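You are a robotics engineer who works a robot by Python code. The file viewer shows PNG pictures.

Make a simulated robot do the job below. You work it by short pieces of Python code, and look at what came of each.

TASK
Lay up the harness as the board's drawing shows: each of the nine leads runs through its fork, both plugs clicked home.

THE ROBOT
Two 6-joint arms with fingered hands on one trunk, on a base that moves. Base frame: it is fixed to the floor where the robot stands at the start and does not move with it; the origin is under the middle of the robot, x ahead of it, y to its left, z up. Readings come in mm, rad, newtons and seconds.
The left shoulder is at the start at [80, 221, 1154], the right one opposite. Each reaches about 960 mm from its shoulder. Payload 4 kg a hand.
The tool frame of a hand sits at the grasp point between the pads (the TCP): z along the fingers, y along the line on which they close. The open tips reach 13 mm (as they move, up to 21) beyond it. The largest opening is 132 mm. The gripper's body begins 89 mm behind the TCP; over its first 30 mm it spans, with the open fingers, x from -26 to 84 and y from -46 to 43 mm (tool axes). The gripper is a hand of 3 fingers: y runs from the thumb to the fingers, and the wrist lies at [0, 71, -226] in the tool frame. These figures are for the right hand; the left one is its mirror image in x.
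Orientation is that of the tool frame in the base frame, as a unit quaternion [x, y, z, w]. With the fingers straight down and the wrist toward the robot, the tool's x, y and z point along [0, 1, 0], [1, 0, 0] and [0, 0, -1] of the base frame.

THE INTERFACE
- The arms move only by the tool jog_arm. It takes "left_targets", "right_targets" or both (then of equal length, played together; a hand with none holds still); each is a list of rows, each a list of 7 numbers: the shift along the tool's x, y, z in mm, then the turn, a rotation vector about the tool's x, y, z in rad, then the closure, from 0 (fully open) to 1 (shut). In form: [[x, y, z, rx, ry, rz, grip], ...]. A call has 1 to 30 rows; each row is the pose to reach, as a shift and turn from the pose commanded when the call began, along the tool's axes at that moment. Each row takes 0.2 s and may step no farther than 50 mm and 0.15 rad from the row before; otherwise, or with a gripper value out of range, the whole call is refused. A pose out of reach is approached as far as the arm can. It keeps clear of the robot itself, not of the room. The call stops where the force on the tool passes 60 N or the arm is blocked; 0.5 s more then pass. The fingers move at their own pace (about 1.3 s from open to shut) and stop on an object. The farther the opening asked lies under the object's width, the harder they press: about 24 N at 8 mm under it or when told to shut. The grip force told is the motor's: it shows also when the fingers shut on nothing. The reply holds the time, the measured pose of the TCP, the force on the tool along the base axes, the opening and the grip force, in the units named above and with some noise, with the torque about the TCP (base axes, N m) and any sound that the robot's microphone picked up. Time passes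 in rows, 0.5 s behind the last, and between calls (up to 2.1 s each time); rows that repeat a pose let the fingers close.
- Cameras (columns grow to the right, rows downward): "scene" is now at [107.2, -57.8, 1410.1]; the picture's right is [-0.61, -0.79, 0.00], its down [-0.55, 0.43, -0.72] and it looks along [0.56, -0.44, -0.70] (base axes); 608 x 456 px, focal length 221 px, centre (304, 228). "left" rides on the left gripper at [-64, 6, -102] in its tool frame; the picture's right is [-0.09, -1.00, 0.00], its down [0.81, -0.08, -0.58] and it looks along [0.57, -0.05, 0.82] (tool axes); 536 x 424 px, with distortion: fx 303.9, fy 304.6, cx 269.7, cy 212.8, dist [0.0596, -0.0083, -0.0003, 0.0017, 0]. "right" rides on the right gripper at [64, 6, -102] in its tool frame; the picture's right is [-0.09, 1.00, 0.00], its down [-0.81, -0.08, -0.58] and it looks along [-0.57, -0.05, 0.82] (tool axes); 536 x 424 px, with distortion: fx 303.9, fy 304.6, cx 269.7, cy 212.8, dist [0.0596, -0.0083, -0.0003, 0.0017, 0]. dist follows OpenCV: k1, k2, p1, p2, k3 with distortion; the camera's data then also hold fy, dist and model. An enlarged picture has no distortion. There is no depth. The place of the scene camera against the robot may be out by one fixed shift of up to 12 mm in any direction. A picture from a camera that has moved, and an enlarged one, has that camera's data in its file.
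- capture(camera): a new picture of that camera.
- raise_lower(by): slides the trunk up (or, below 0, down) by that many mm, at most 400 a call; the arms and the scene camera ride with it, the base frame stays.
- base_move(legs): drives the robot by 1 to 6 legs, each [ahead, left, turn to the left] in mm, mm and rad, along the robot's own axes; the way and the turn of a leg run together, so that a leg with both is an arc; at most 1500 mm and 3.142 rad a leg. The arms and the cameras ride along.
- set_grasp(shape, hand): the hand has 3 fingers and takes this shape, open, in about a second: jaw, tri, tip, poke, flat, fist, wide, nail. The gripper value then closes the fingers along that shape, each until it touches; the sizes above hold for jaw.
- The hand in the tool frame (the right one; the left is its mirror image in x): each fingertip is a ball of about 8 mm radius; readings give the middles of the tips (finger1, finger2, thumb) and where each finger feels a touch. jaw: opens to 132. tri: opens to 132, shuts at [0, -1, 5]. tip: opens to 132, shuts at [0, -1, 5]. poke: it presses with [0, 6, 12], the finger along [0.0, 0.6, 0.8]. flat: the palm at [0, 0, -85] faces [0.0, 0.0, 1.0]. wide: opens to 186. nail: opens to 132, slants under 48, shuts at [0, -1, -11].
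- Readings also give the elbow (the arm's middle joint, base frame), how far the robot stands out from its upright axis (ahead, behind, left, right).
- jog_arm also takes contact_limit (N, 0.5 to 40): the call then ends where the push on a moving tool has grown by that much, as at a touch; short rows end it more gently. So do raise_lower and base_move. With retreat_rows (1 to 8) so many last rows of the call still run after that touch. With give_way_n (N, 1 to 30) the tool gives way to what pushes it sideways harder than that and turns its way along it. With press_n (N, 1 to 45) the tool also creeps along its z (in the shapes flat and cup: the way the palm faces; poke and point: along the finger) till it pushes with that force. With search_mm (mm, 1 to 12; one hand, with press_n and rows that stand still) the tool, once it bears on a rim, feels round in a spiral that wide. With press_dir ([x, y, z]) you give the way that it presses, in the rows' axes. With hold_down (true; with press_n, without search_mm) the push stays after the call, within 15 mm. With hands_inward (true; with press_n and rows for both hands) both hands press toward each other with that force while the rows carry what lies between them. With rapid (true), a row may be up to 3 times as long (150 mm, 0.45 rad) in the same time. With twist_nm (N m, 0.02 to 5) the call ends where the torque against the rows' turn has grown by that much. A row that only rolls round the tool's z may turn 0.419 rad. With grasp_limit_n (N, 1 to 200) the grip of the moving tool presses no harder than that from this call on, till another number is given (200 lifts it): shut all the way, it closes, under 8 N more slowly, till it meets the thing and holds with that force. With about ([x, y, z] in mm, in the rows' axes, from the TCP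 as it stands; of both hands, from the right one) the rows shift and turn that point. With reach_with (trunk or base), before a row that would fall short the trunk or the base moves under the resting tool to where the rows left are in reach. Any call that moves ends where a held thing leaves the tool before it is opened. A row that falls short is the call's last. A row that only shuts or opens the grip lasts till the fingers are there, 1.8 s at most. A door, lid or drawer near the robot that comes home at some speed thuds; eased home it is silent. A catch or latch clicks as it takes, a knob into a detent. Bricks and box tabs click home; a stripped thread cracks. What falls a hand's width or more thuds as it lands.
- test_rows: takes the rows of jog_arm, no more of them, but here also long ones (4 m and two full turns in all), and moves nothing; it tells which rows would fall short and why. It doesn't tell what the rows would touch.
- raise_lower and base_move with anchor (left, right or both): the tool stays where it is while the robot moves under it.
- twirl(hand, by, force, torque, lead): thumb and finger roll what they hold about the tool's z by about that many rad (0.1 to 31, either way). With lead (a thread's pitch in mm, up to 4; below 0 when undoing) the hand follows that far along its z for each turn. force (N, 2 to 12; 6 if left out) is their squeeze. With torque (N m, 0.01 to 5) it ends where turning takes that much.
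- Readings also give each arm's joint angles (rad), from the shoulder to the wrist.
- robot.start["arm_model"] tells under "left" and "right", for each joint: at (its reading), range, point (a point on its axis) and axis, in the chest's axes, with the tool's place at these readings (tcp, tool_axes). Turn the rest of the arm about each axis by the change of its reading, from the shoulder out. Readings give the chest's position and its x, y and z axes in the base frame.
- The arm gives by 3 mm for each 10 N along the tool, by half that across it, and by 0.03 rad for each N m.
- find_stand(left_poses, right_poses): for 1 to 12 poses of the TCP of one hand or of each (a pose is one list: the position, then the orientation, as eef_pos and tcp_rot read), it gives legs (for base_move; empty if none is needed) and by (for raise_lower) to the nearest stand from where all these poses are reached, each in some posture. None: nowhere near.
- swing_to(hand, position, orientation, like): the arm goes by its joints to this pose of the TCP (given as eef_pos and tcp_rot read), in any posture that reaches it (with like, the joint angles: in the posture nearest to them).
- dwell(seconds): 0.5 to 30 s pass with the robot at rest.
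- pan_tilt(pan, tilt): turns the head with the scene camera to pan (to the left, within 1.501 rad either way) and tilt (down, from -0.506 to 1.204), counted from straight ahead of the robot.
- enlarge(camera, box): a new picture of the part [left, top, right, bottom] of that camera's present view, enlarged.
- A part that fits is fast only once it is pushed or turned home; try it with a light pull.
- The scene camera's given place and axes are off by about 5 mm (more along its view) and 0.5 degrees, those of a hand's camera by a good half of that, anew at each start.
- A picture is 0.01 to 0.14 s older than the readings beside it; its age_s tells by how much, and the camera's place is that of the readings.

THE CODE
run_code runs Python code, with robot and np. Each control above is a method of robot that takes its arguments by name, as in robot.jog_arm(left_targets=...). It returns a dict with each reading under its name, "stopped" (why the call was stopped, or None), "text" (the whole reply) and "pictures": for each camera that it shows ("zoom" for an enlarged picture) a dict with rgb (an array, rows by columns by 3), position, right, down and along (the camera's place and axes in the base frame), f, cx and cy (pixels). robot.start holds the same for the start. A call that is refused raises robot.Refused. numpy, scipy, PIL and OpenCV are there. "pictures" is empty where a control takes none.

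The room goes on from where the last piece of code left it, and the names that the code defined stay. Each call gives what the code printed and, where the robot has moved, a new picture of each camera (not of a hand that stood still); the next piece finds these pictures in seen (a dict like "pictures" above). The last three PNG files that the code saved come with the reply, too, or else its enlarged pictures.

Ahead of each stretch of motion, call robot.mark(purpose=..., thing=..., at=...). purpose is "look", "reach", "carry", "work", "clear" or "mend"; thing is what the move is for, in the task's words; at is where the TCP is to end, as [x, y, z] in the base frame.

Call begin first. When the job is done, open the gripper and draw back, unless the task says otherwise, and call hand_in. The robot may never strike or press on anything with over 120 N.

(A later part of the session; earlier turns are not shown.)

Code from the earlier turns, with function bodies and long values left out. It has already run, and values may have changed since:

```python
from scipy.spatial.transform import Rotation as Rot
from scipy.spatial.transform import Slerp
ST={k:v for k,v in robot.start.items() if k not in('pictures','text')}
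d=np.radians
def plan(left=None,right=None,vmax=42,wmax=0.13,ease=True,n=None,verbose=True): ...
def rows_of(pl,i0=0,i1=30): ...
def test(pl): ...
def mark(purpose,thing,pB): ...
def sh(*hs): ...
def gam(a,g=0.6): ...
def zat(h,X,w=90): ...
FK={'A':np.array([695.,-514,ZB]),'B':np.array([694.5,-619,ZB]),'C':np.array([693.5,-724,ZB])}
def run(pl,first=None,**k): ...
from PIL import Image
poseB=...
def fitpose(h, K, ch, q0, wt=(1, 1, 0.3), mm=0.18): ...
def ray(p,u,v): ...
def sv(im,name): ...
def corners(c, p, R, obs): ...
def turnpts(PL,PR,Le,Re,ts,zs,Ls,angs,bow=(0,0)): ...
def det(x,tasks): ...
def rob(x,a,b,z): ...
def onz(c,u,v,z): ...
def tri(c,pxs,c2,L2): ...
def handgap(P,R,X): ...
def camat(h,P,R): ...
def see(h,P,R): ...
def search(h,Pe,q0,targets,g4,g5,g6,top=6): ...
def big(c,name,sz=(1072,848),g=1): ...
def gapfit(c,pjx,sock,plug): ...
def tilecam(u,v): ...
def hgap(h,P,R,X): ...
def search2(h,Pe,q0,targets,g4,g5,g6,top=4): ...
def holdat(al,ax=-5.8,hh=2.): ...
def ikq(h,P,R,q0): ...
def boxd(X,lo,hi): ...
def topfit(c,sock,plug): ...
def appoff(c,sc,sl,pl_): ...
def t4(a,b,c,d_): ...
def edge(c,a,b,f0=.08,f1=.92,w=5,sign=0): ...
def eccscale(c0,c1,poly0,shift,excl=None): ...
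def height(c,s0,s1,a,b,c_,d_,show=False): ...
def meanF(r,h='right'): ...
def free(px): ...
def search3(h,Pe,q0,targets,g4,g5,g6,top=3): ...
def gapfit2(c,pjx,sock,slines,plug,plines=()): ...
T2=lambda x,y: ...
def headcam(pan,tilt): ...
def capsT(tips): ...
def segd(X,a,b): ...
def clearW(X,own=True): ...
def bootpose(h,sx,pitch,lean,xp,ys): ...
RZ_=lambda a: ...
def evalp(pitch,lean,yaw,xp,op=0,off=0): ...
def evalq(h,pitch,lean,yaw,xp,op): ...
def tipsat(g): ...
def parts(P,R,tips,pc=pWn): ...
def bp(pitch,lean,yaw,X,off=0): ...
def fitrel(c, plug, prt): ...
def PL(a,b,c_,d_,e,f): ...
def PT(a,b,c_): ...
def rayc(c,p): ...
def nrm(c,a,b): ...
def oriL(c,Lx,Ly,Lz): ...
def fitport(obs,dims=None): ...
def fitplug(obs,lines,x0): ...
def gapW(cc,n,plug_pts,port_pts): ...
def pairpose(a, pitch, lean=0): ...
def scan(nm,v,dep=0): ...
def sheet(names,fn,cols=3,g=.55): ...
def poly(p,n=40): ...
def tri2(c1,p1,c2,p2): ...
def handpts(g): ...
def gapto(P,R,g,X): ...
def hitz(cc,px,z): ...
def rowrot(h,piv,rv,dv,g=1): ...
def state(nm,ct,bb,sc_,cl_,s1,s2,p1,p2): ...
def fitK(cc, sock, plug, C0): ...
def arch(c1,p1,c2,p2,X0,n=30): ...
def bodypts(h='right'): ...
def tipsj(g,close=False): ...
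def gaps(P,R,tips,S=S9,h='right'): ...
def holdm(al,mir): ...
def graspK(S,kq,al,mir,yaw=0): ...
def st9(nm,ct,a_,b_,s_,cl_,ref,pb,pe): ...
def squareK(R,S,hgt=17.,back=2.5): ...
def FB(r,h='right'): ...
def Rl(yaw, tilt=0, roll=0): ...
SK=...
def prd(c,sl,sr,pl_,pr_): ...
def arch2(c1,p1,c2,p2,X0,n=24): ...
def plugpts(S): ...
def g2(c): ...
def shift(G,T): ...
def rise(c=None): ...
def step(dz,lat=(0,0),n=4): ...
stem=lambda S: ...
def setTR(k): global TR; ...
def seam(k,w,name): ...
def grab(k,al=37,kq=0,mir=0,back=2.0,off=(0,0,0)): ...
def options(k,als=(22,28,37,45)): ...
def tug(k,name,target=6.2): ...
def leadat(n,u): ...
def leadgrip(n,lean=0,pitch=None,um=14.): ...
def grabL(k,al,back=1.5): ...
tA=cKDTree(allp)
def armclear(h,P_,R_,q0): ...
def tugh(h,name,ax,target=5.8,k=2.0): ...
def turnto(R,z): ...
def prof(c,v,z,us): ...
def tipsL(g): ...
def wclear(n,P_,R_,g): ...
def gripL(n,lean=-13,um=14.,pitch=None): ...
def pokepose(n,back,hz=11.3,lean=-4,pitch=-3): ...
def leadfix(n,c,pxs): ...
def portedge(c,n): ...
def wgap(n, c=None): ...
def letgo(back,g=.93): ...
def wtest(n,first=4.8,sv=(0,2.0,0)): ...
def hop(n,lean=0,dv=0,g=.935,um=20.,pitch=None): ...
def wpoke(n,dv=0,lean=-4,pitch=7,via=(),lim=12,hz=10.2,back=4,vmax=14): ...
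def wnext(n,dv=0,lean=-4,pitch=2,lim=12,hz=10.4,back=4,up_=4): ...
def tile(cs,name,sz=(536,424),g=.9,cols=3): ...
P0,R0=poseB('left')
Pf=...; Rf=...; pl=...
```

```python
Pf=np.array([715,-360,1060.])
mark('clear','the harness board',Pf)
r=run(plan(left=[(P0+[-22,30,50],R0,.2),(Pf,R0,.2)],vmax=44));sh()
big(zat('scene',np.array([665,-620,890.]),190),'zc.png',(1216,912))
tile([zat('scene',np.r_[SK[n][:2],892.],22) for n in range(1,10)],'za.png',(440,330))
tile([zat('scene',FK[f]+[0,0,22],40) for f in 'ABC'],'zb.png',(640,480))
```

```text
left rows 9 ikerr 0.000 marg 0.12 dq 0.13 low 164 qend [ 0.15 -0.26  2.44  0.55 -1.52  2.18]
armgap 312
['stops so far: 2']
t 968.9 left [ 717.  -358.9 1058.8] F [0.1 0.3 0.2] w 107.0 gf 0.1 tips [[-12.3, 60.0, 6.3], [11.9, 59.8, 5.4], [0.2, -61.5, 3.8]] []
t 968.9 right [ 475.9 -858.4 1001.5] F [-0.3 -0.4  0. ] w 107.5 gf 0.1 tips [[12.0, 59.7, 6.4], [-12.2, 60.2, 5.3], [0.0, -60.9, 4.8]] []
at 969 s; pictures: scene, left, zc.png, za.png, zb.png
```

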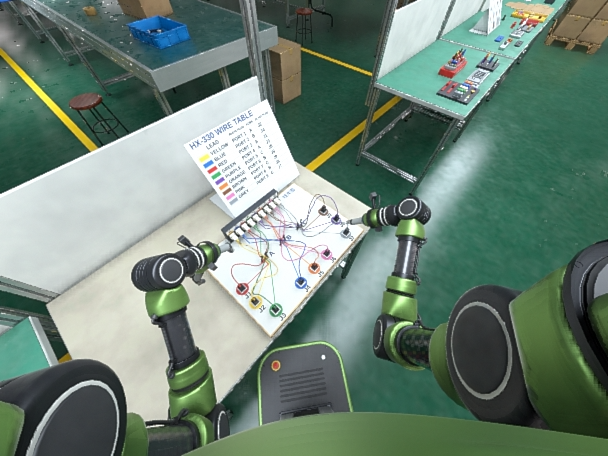

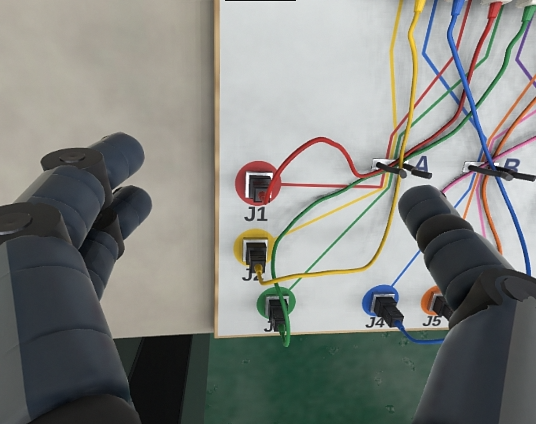

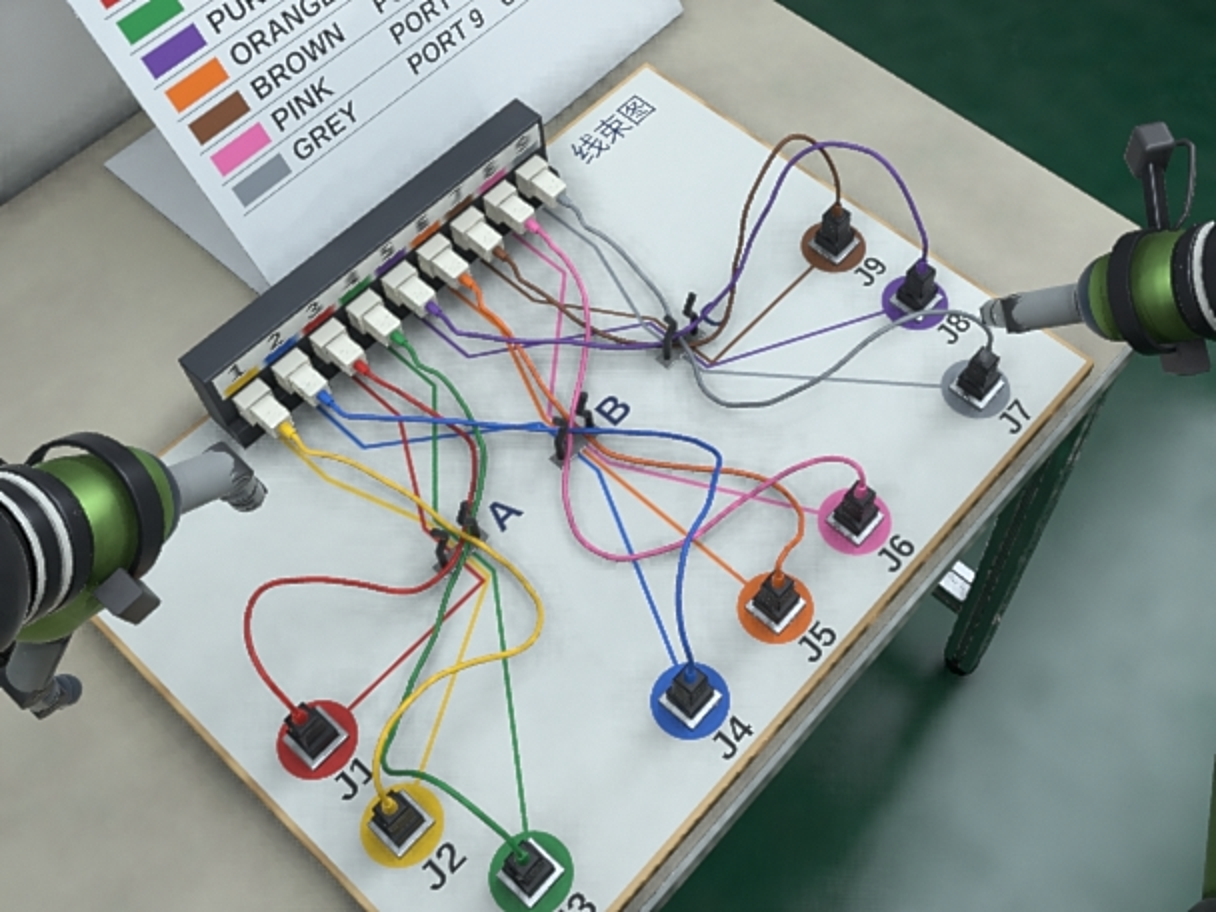

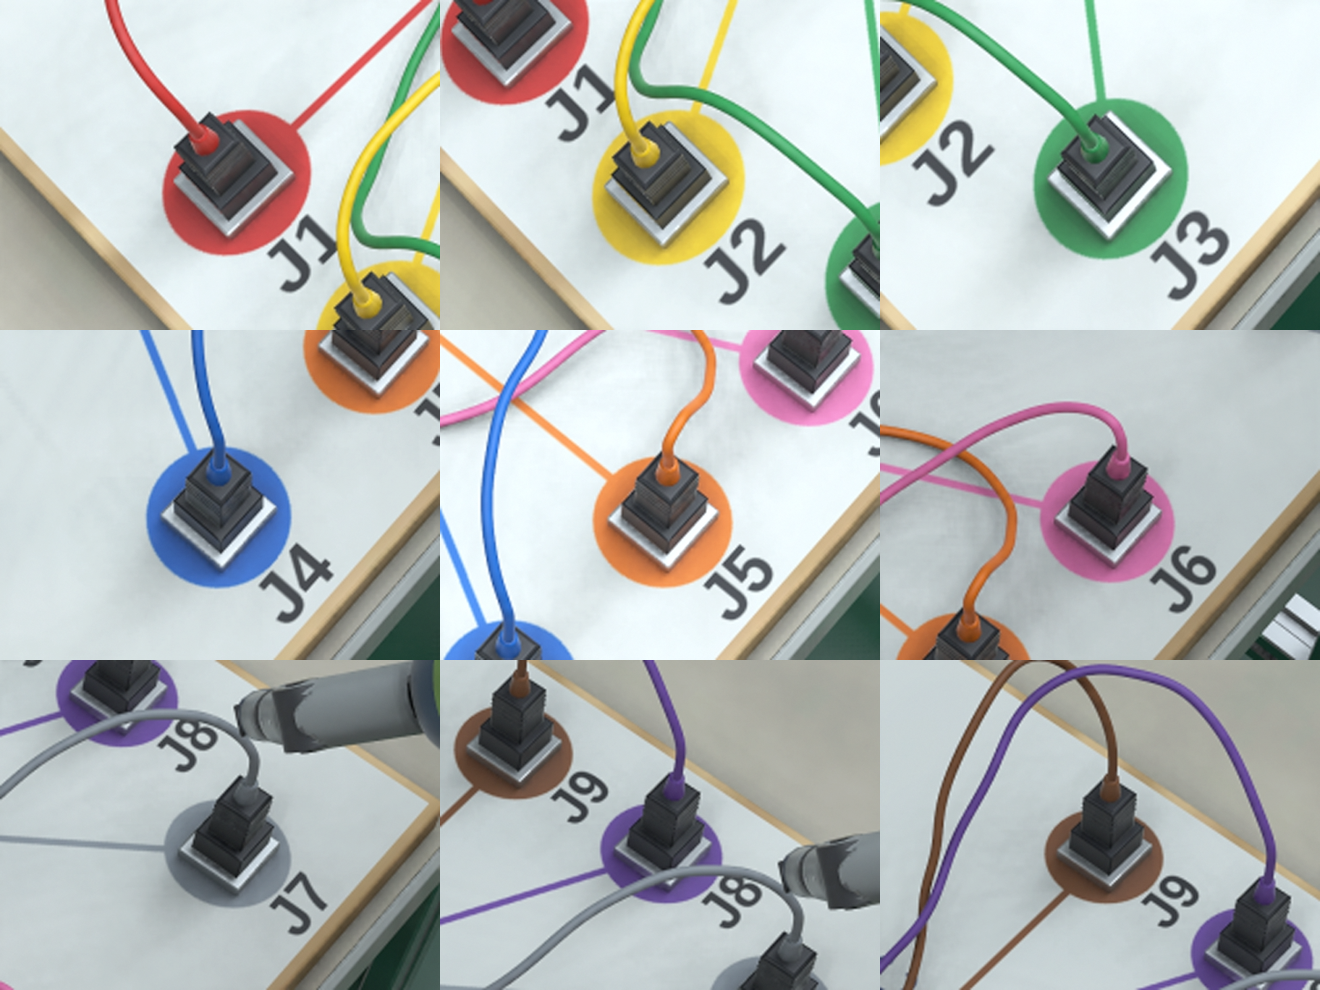

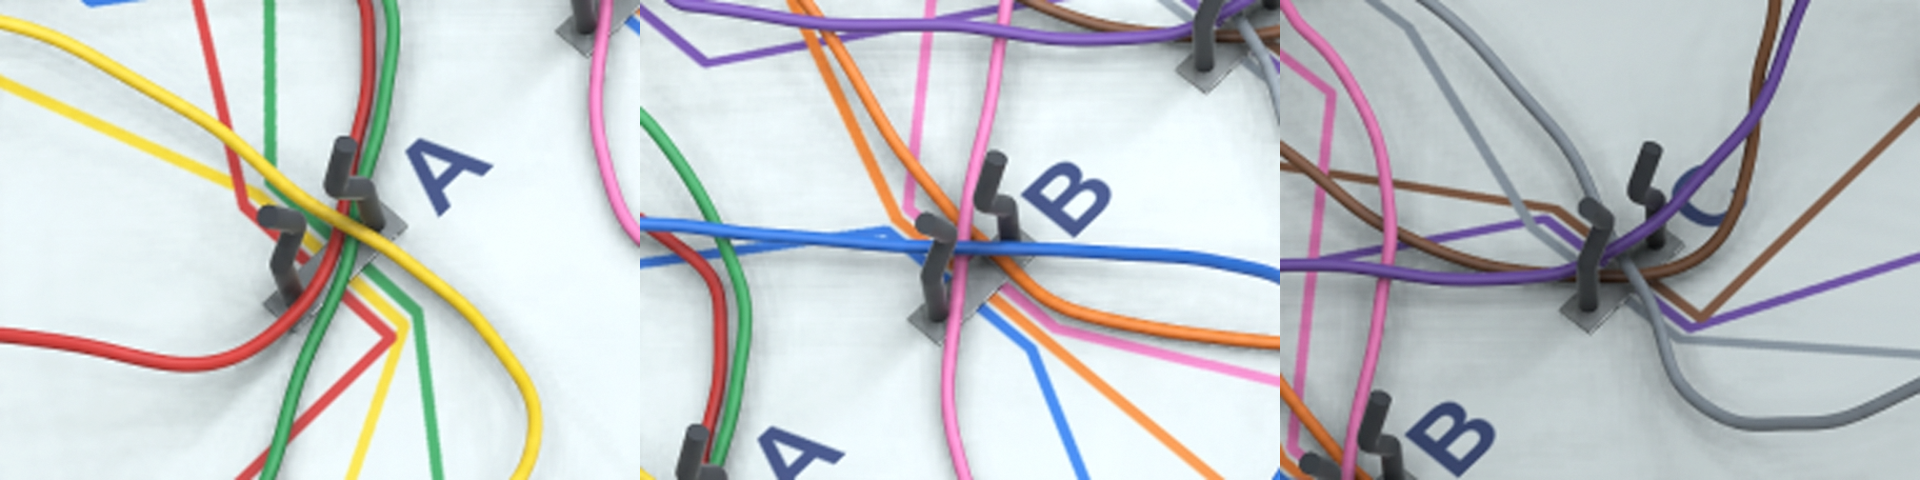

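```python
tile([zat('left',np.r_[SK[n][:2],890.],60) for n in (1,2,3,4)]+[zat('right',np.r_[SK[n][:2],890.],90) for n in (5,6,7,8,9)],'za.png',(480,380),.7)
z=robot.enlarge(camera='scene',box=[170,90,330,210])['pictures']['zoom'];Image.fromarray(z['rgb']).resize((1216,912),Image.BICUBIC).save('zb.png')
for h in('left','right'):
    P,R=poseB(h);print(h,[round(float(tA.query(P+R@np.array(t))[0])) for t in ST[h+'_fingertips']])
```

```text
left [127, 120, 112]
right [129, 128, 49]
at 969 s; pictures: za.png, zb.png
```

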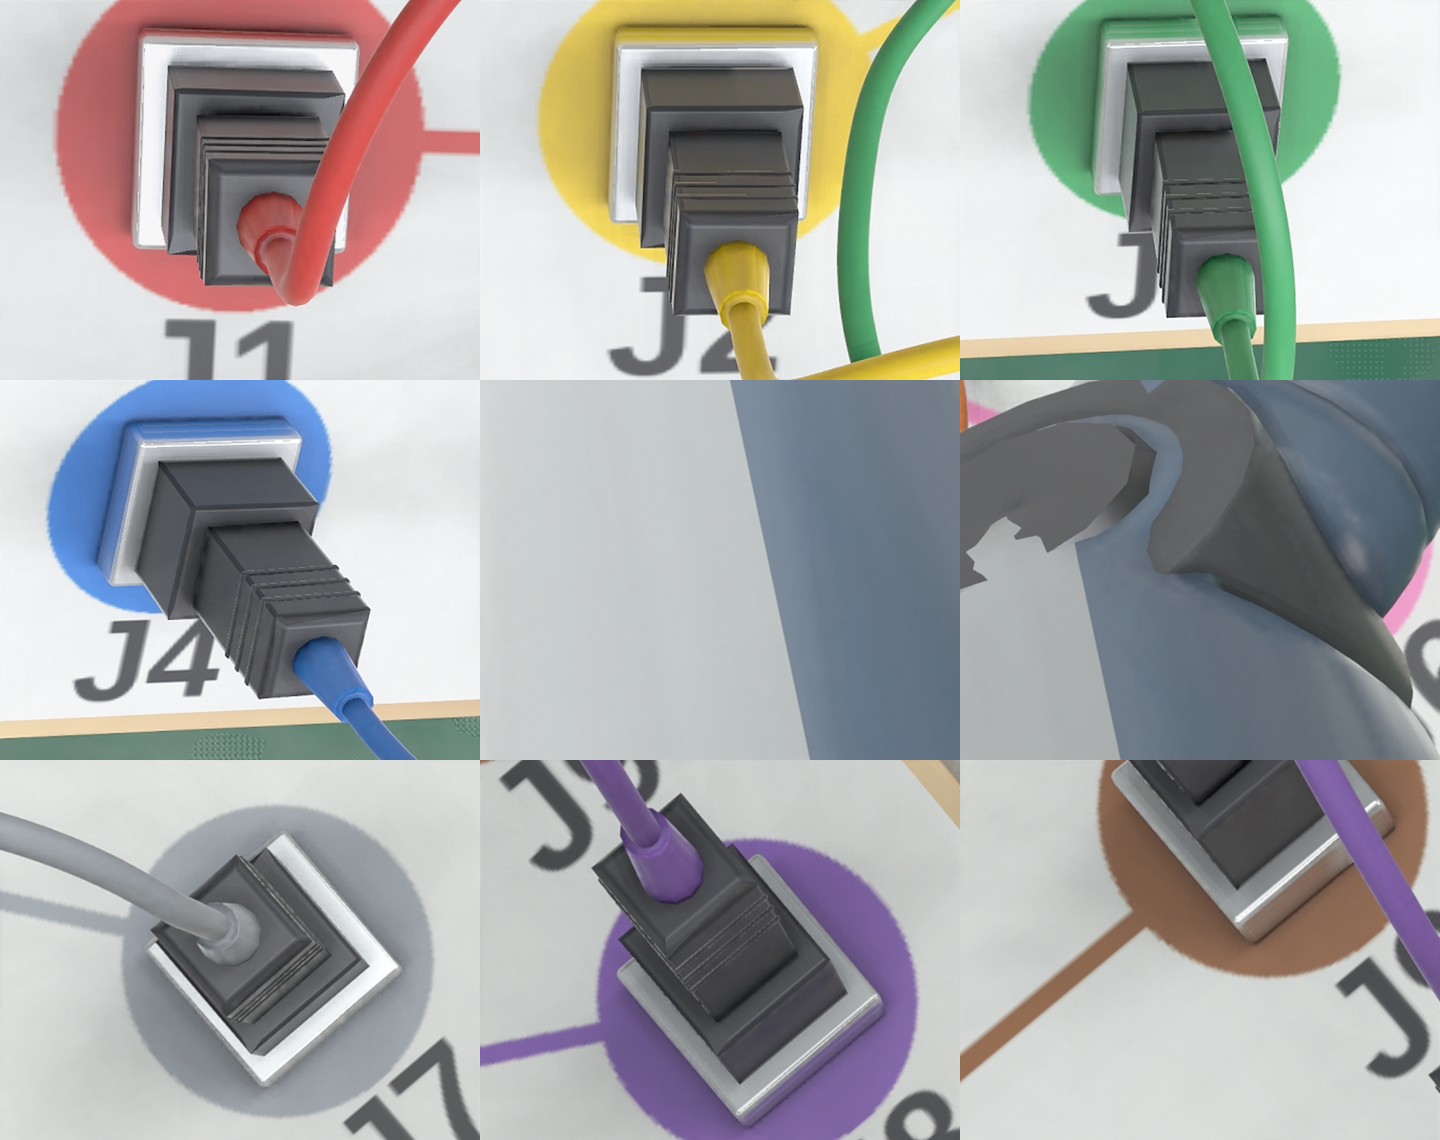

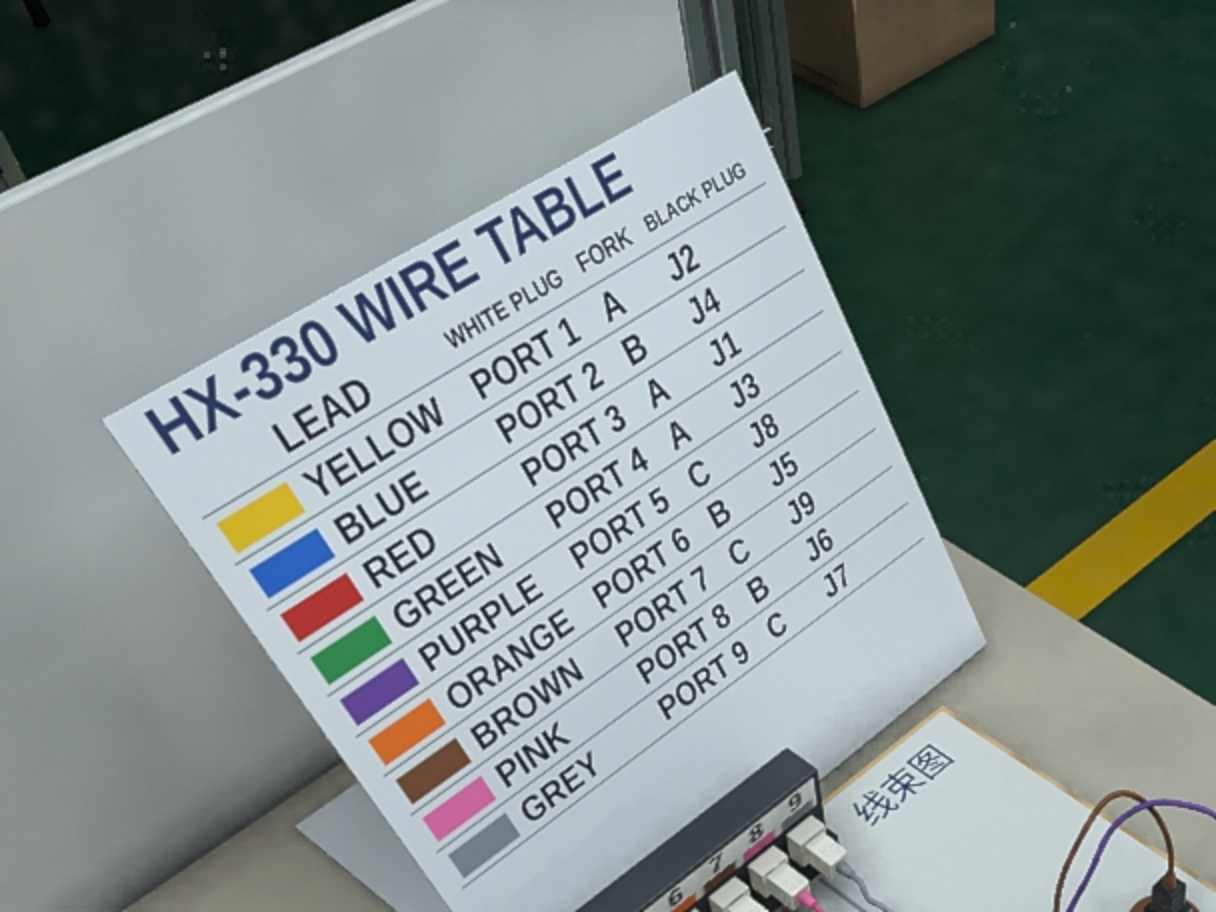

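```python
P0,R0=poseB('right');Pf=P0+[-25,-55,60]
pl=plan(right=[(Pf,R0,.2)],vmax=30)
t=robot.test_rows(**rows_of(pl))['text'];print(t.split('\n')[0])
if t.startswith('every'):
    mark('clear','the harness board',Pf);r=run(pl);sh('right')
    P,R=poseB('right');print([round(float(tA.query(P+R@np.array(t_))[0])) for t_ in ST['right_fingertips']])
    big(zat('scene',np.array([665,-620,890.]),190),'zc.png',(1216,912))
```

```text
right rows 5 ikerr 0.000 marg 0.12 dq 0.05 low 190 qend [ 0.52  0.22  1.86  0.86 -1.89  1.11]
armgap 326
every row is in reach
['stops so far: 2']
t 970.4 right [ 450.6 -912.1 1062.8] F [ 0.2  0.2 -0.4] w 107.5 gf 0.0 tips [[12.0, 59.7, 6.4], [-12.2, 60.2, 5.3], [0.0, -60.9, 4.8]] []
[211, 207, 120]
at 970 s; pictures: scene, right, zc.png
```

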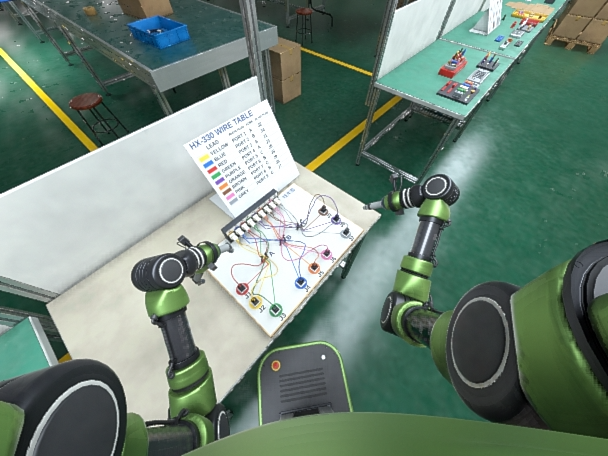

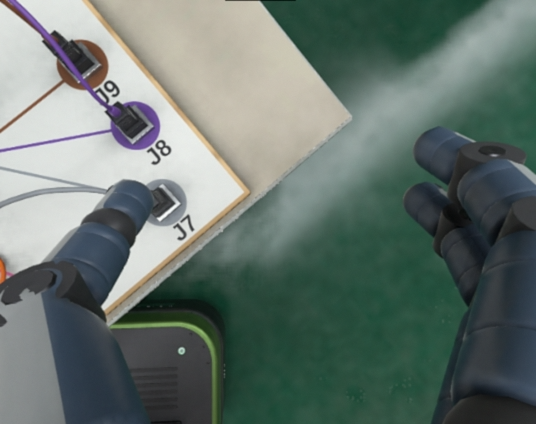

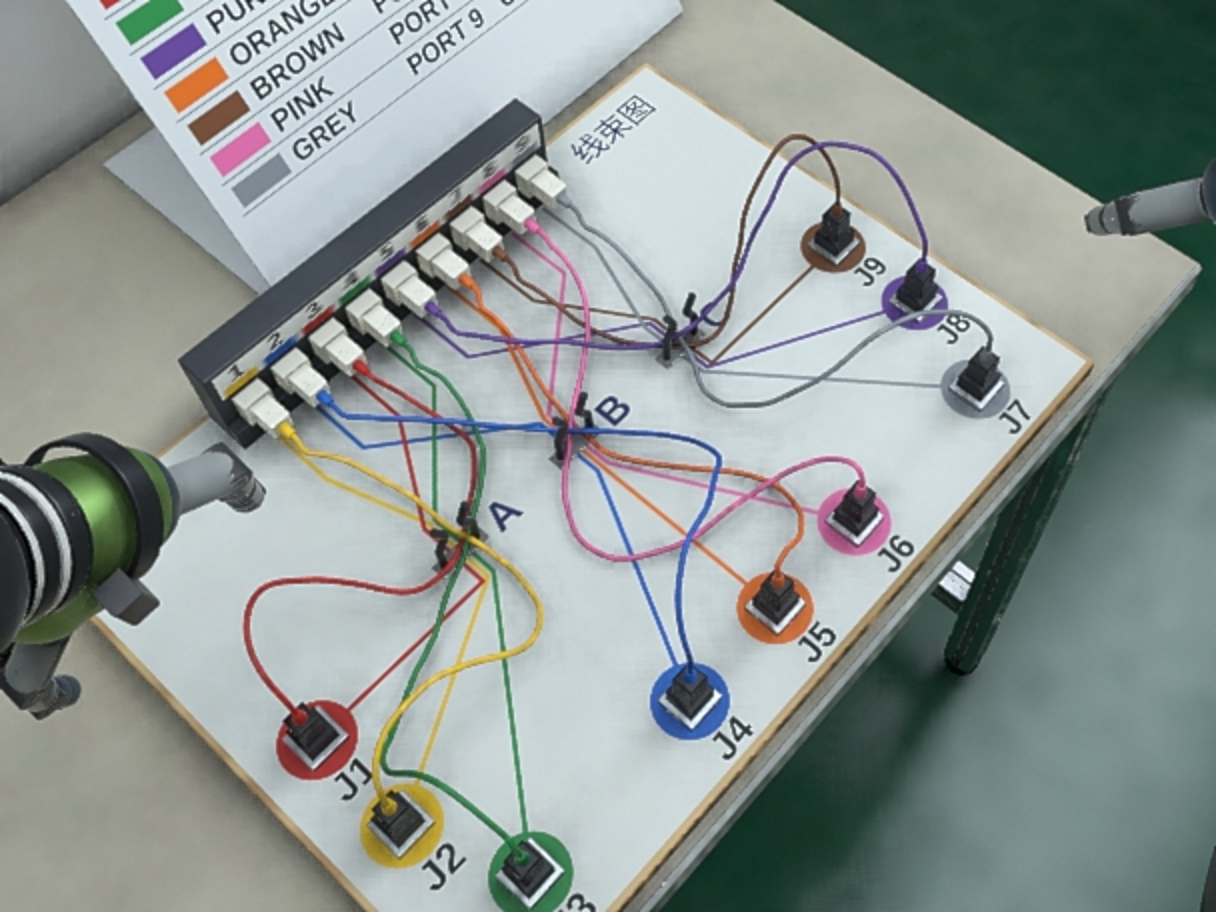

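Request:
hand_in()

```text
Handed in.
```

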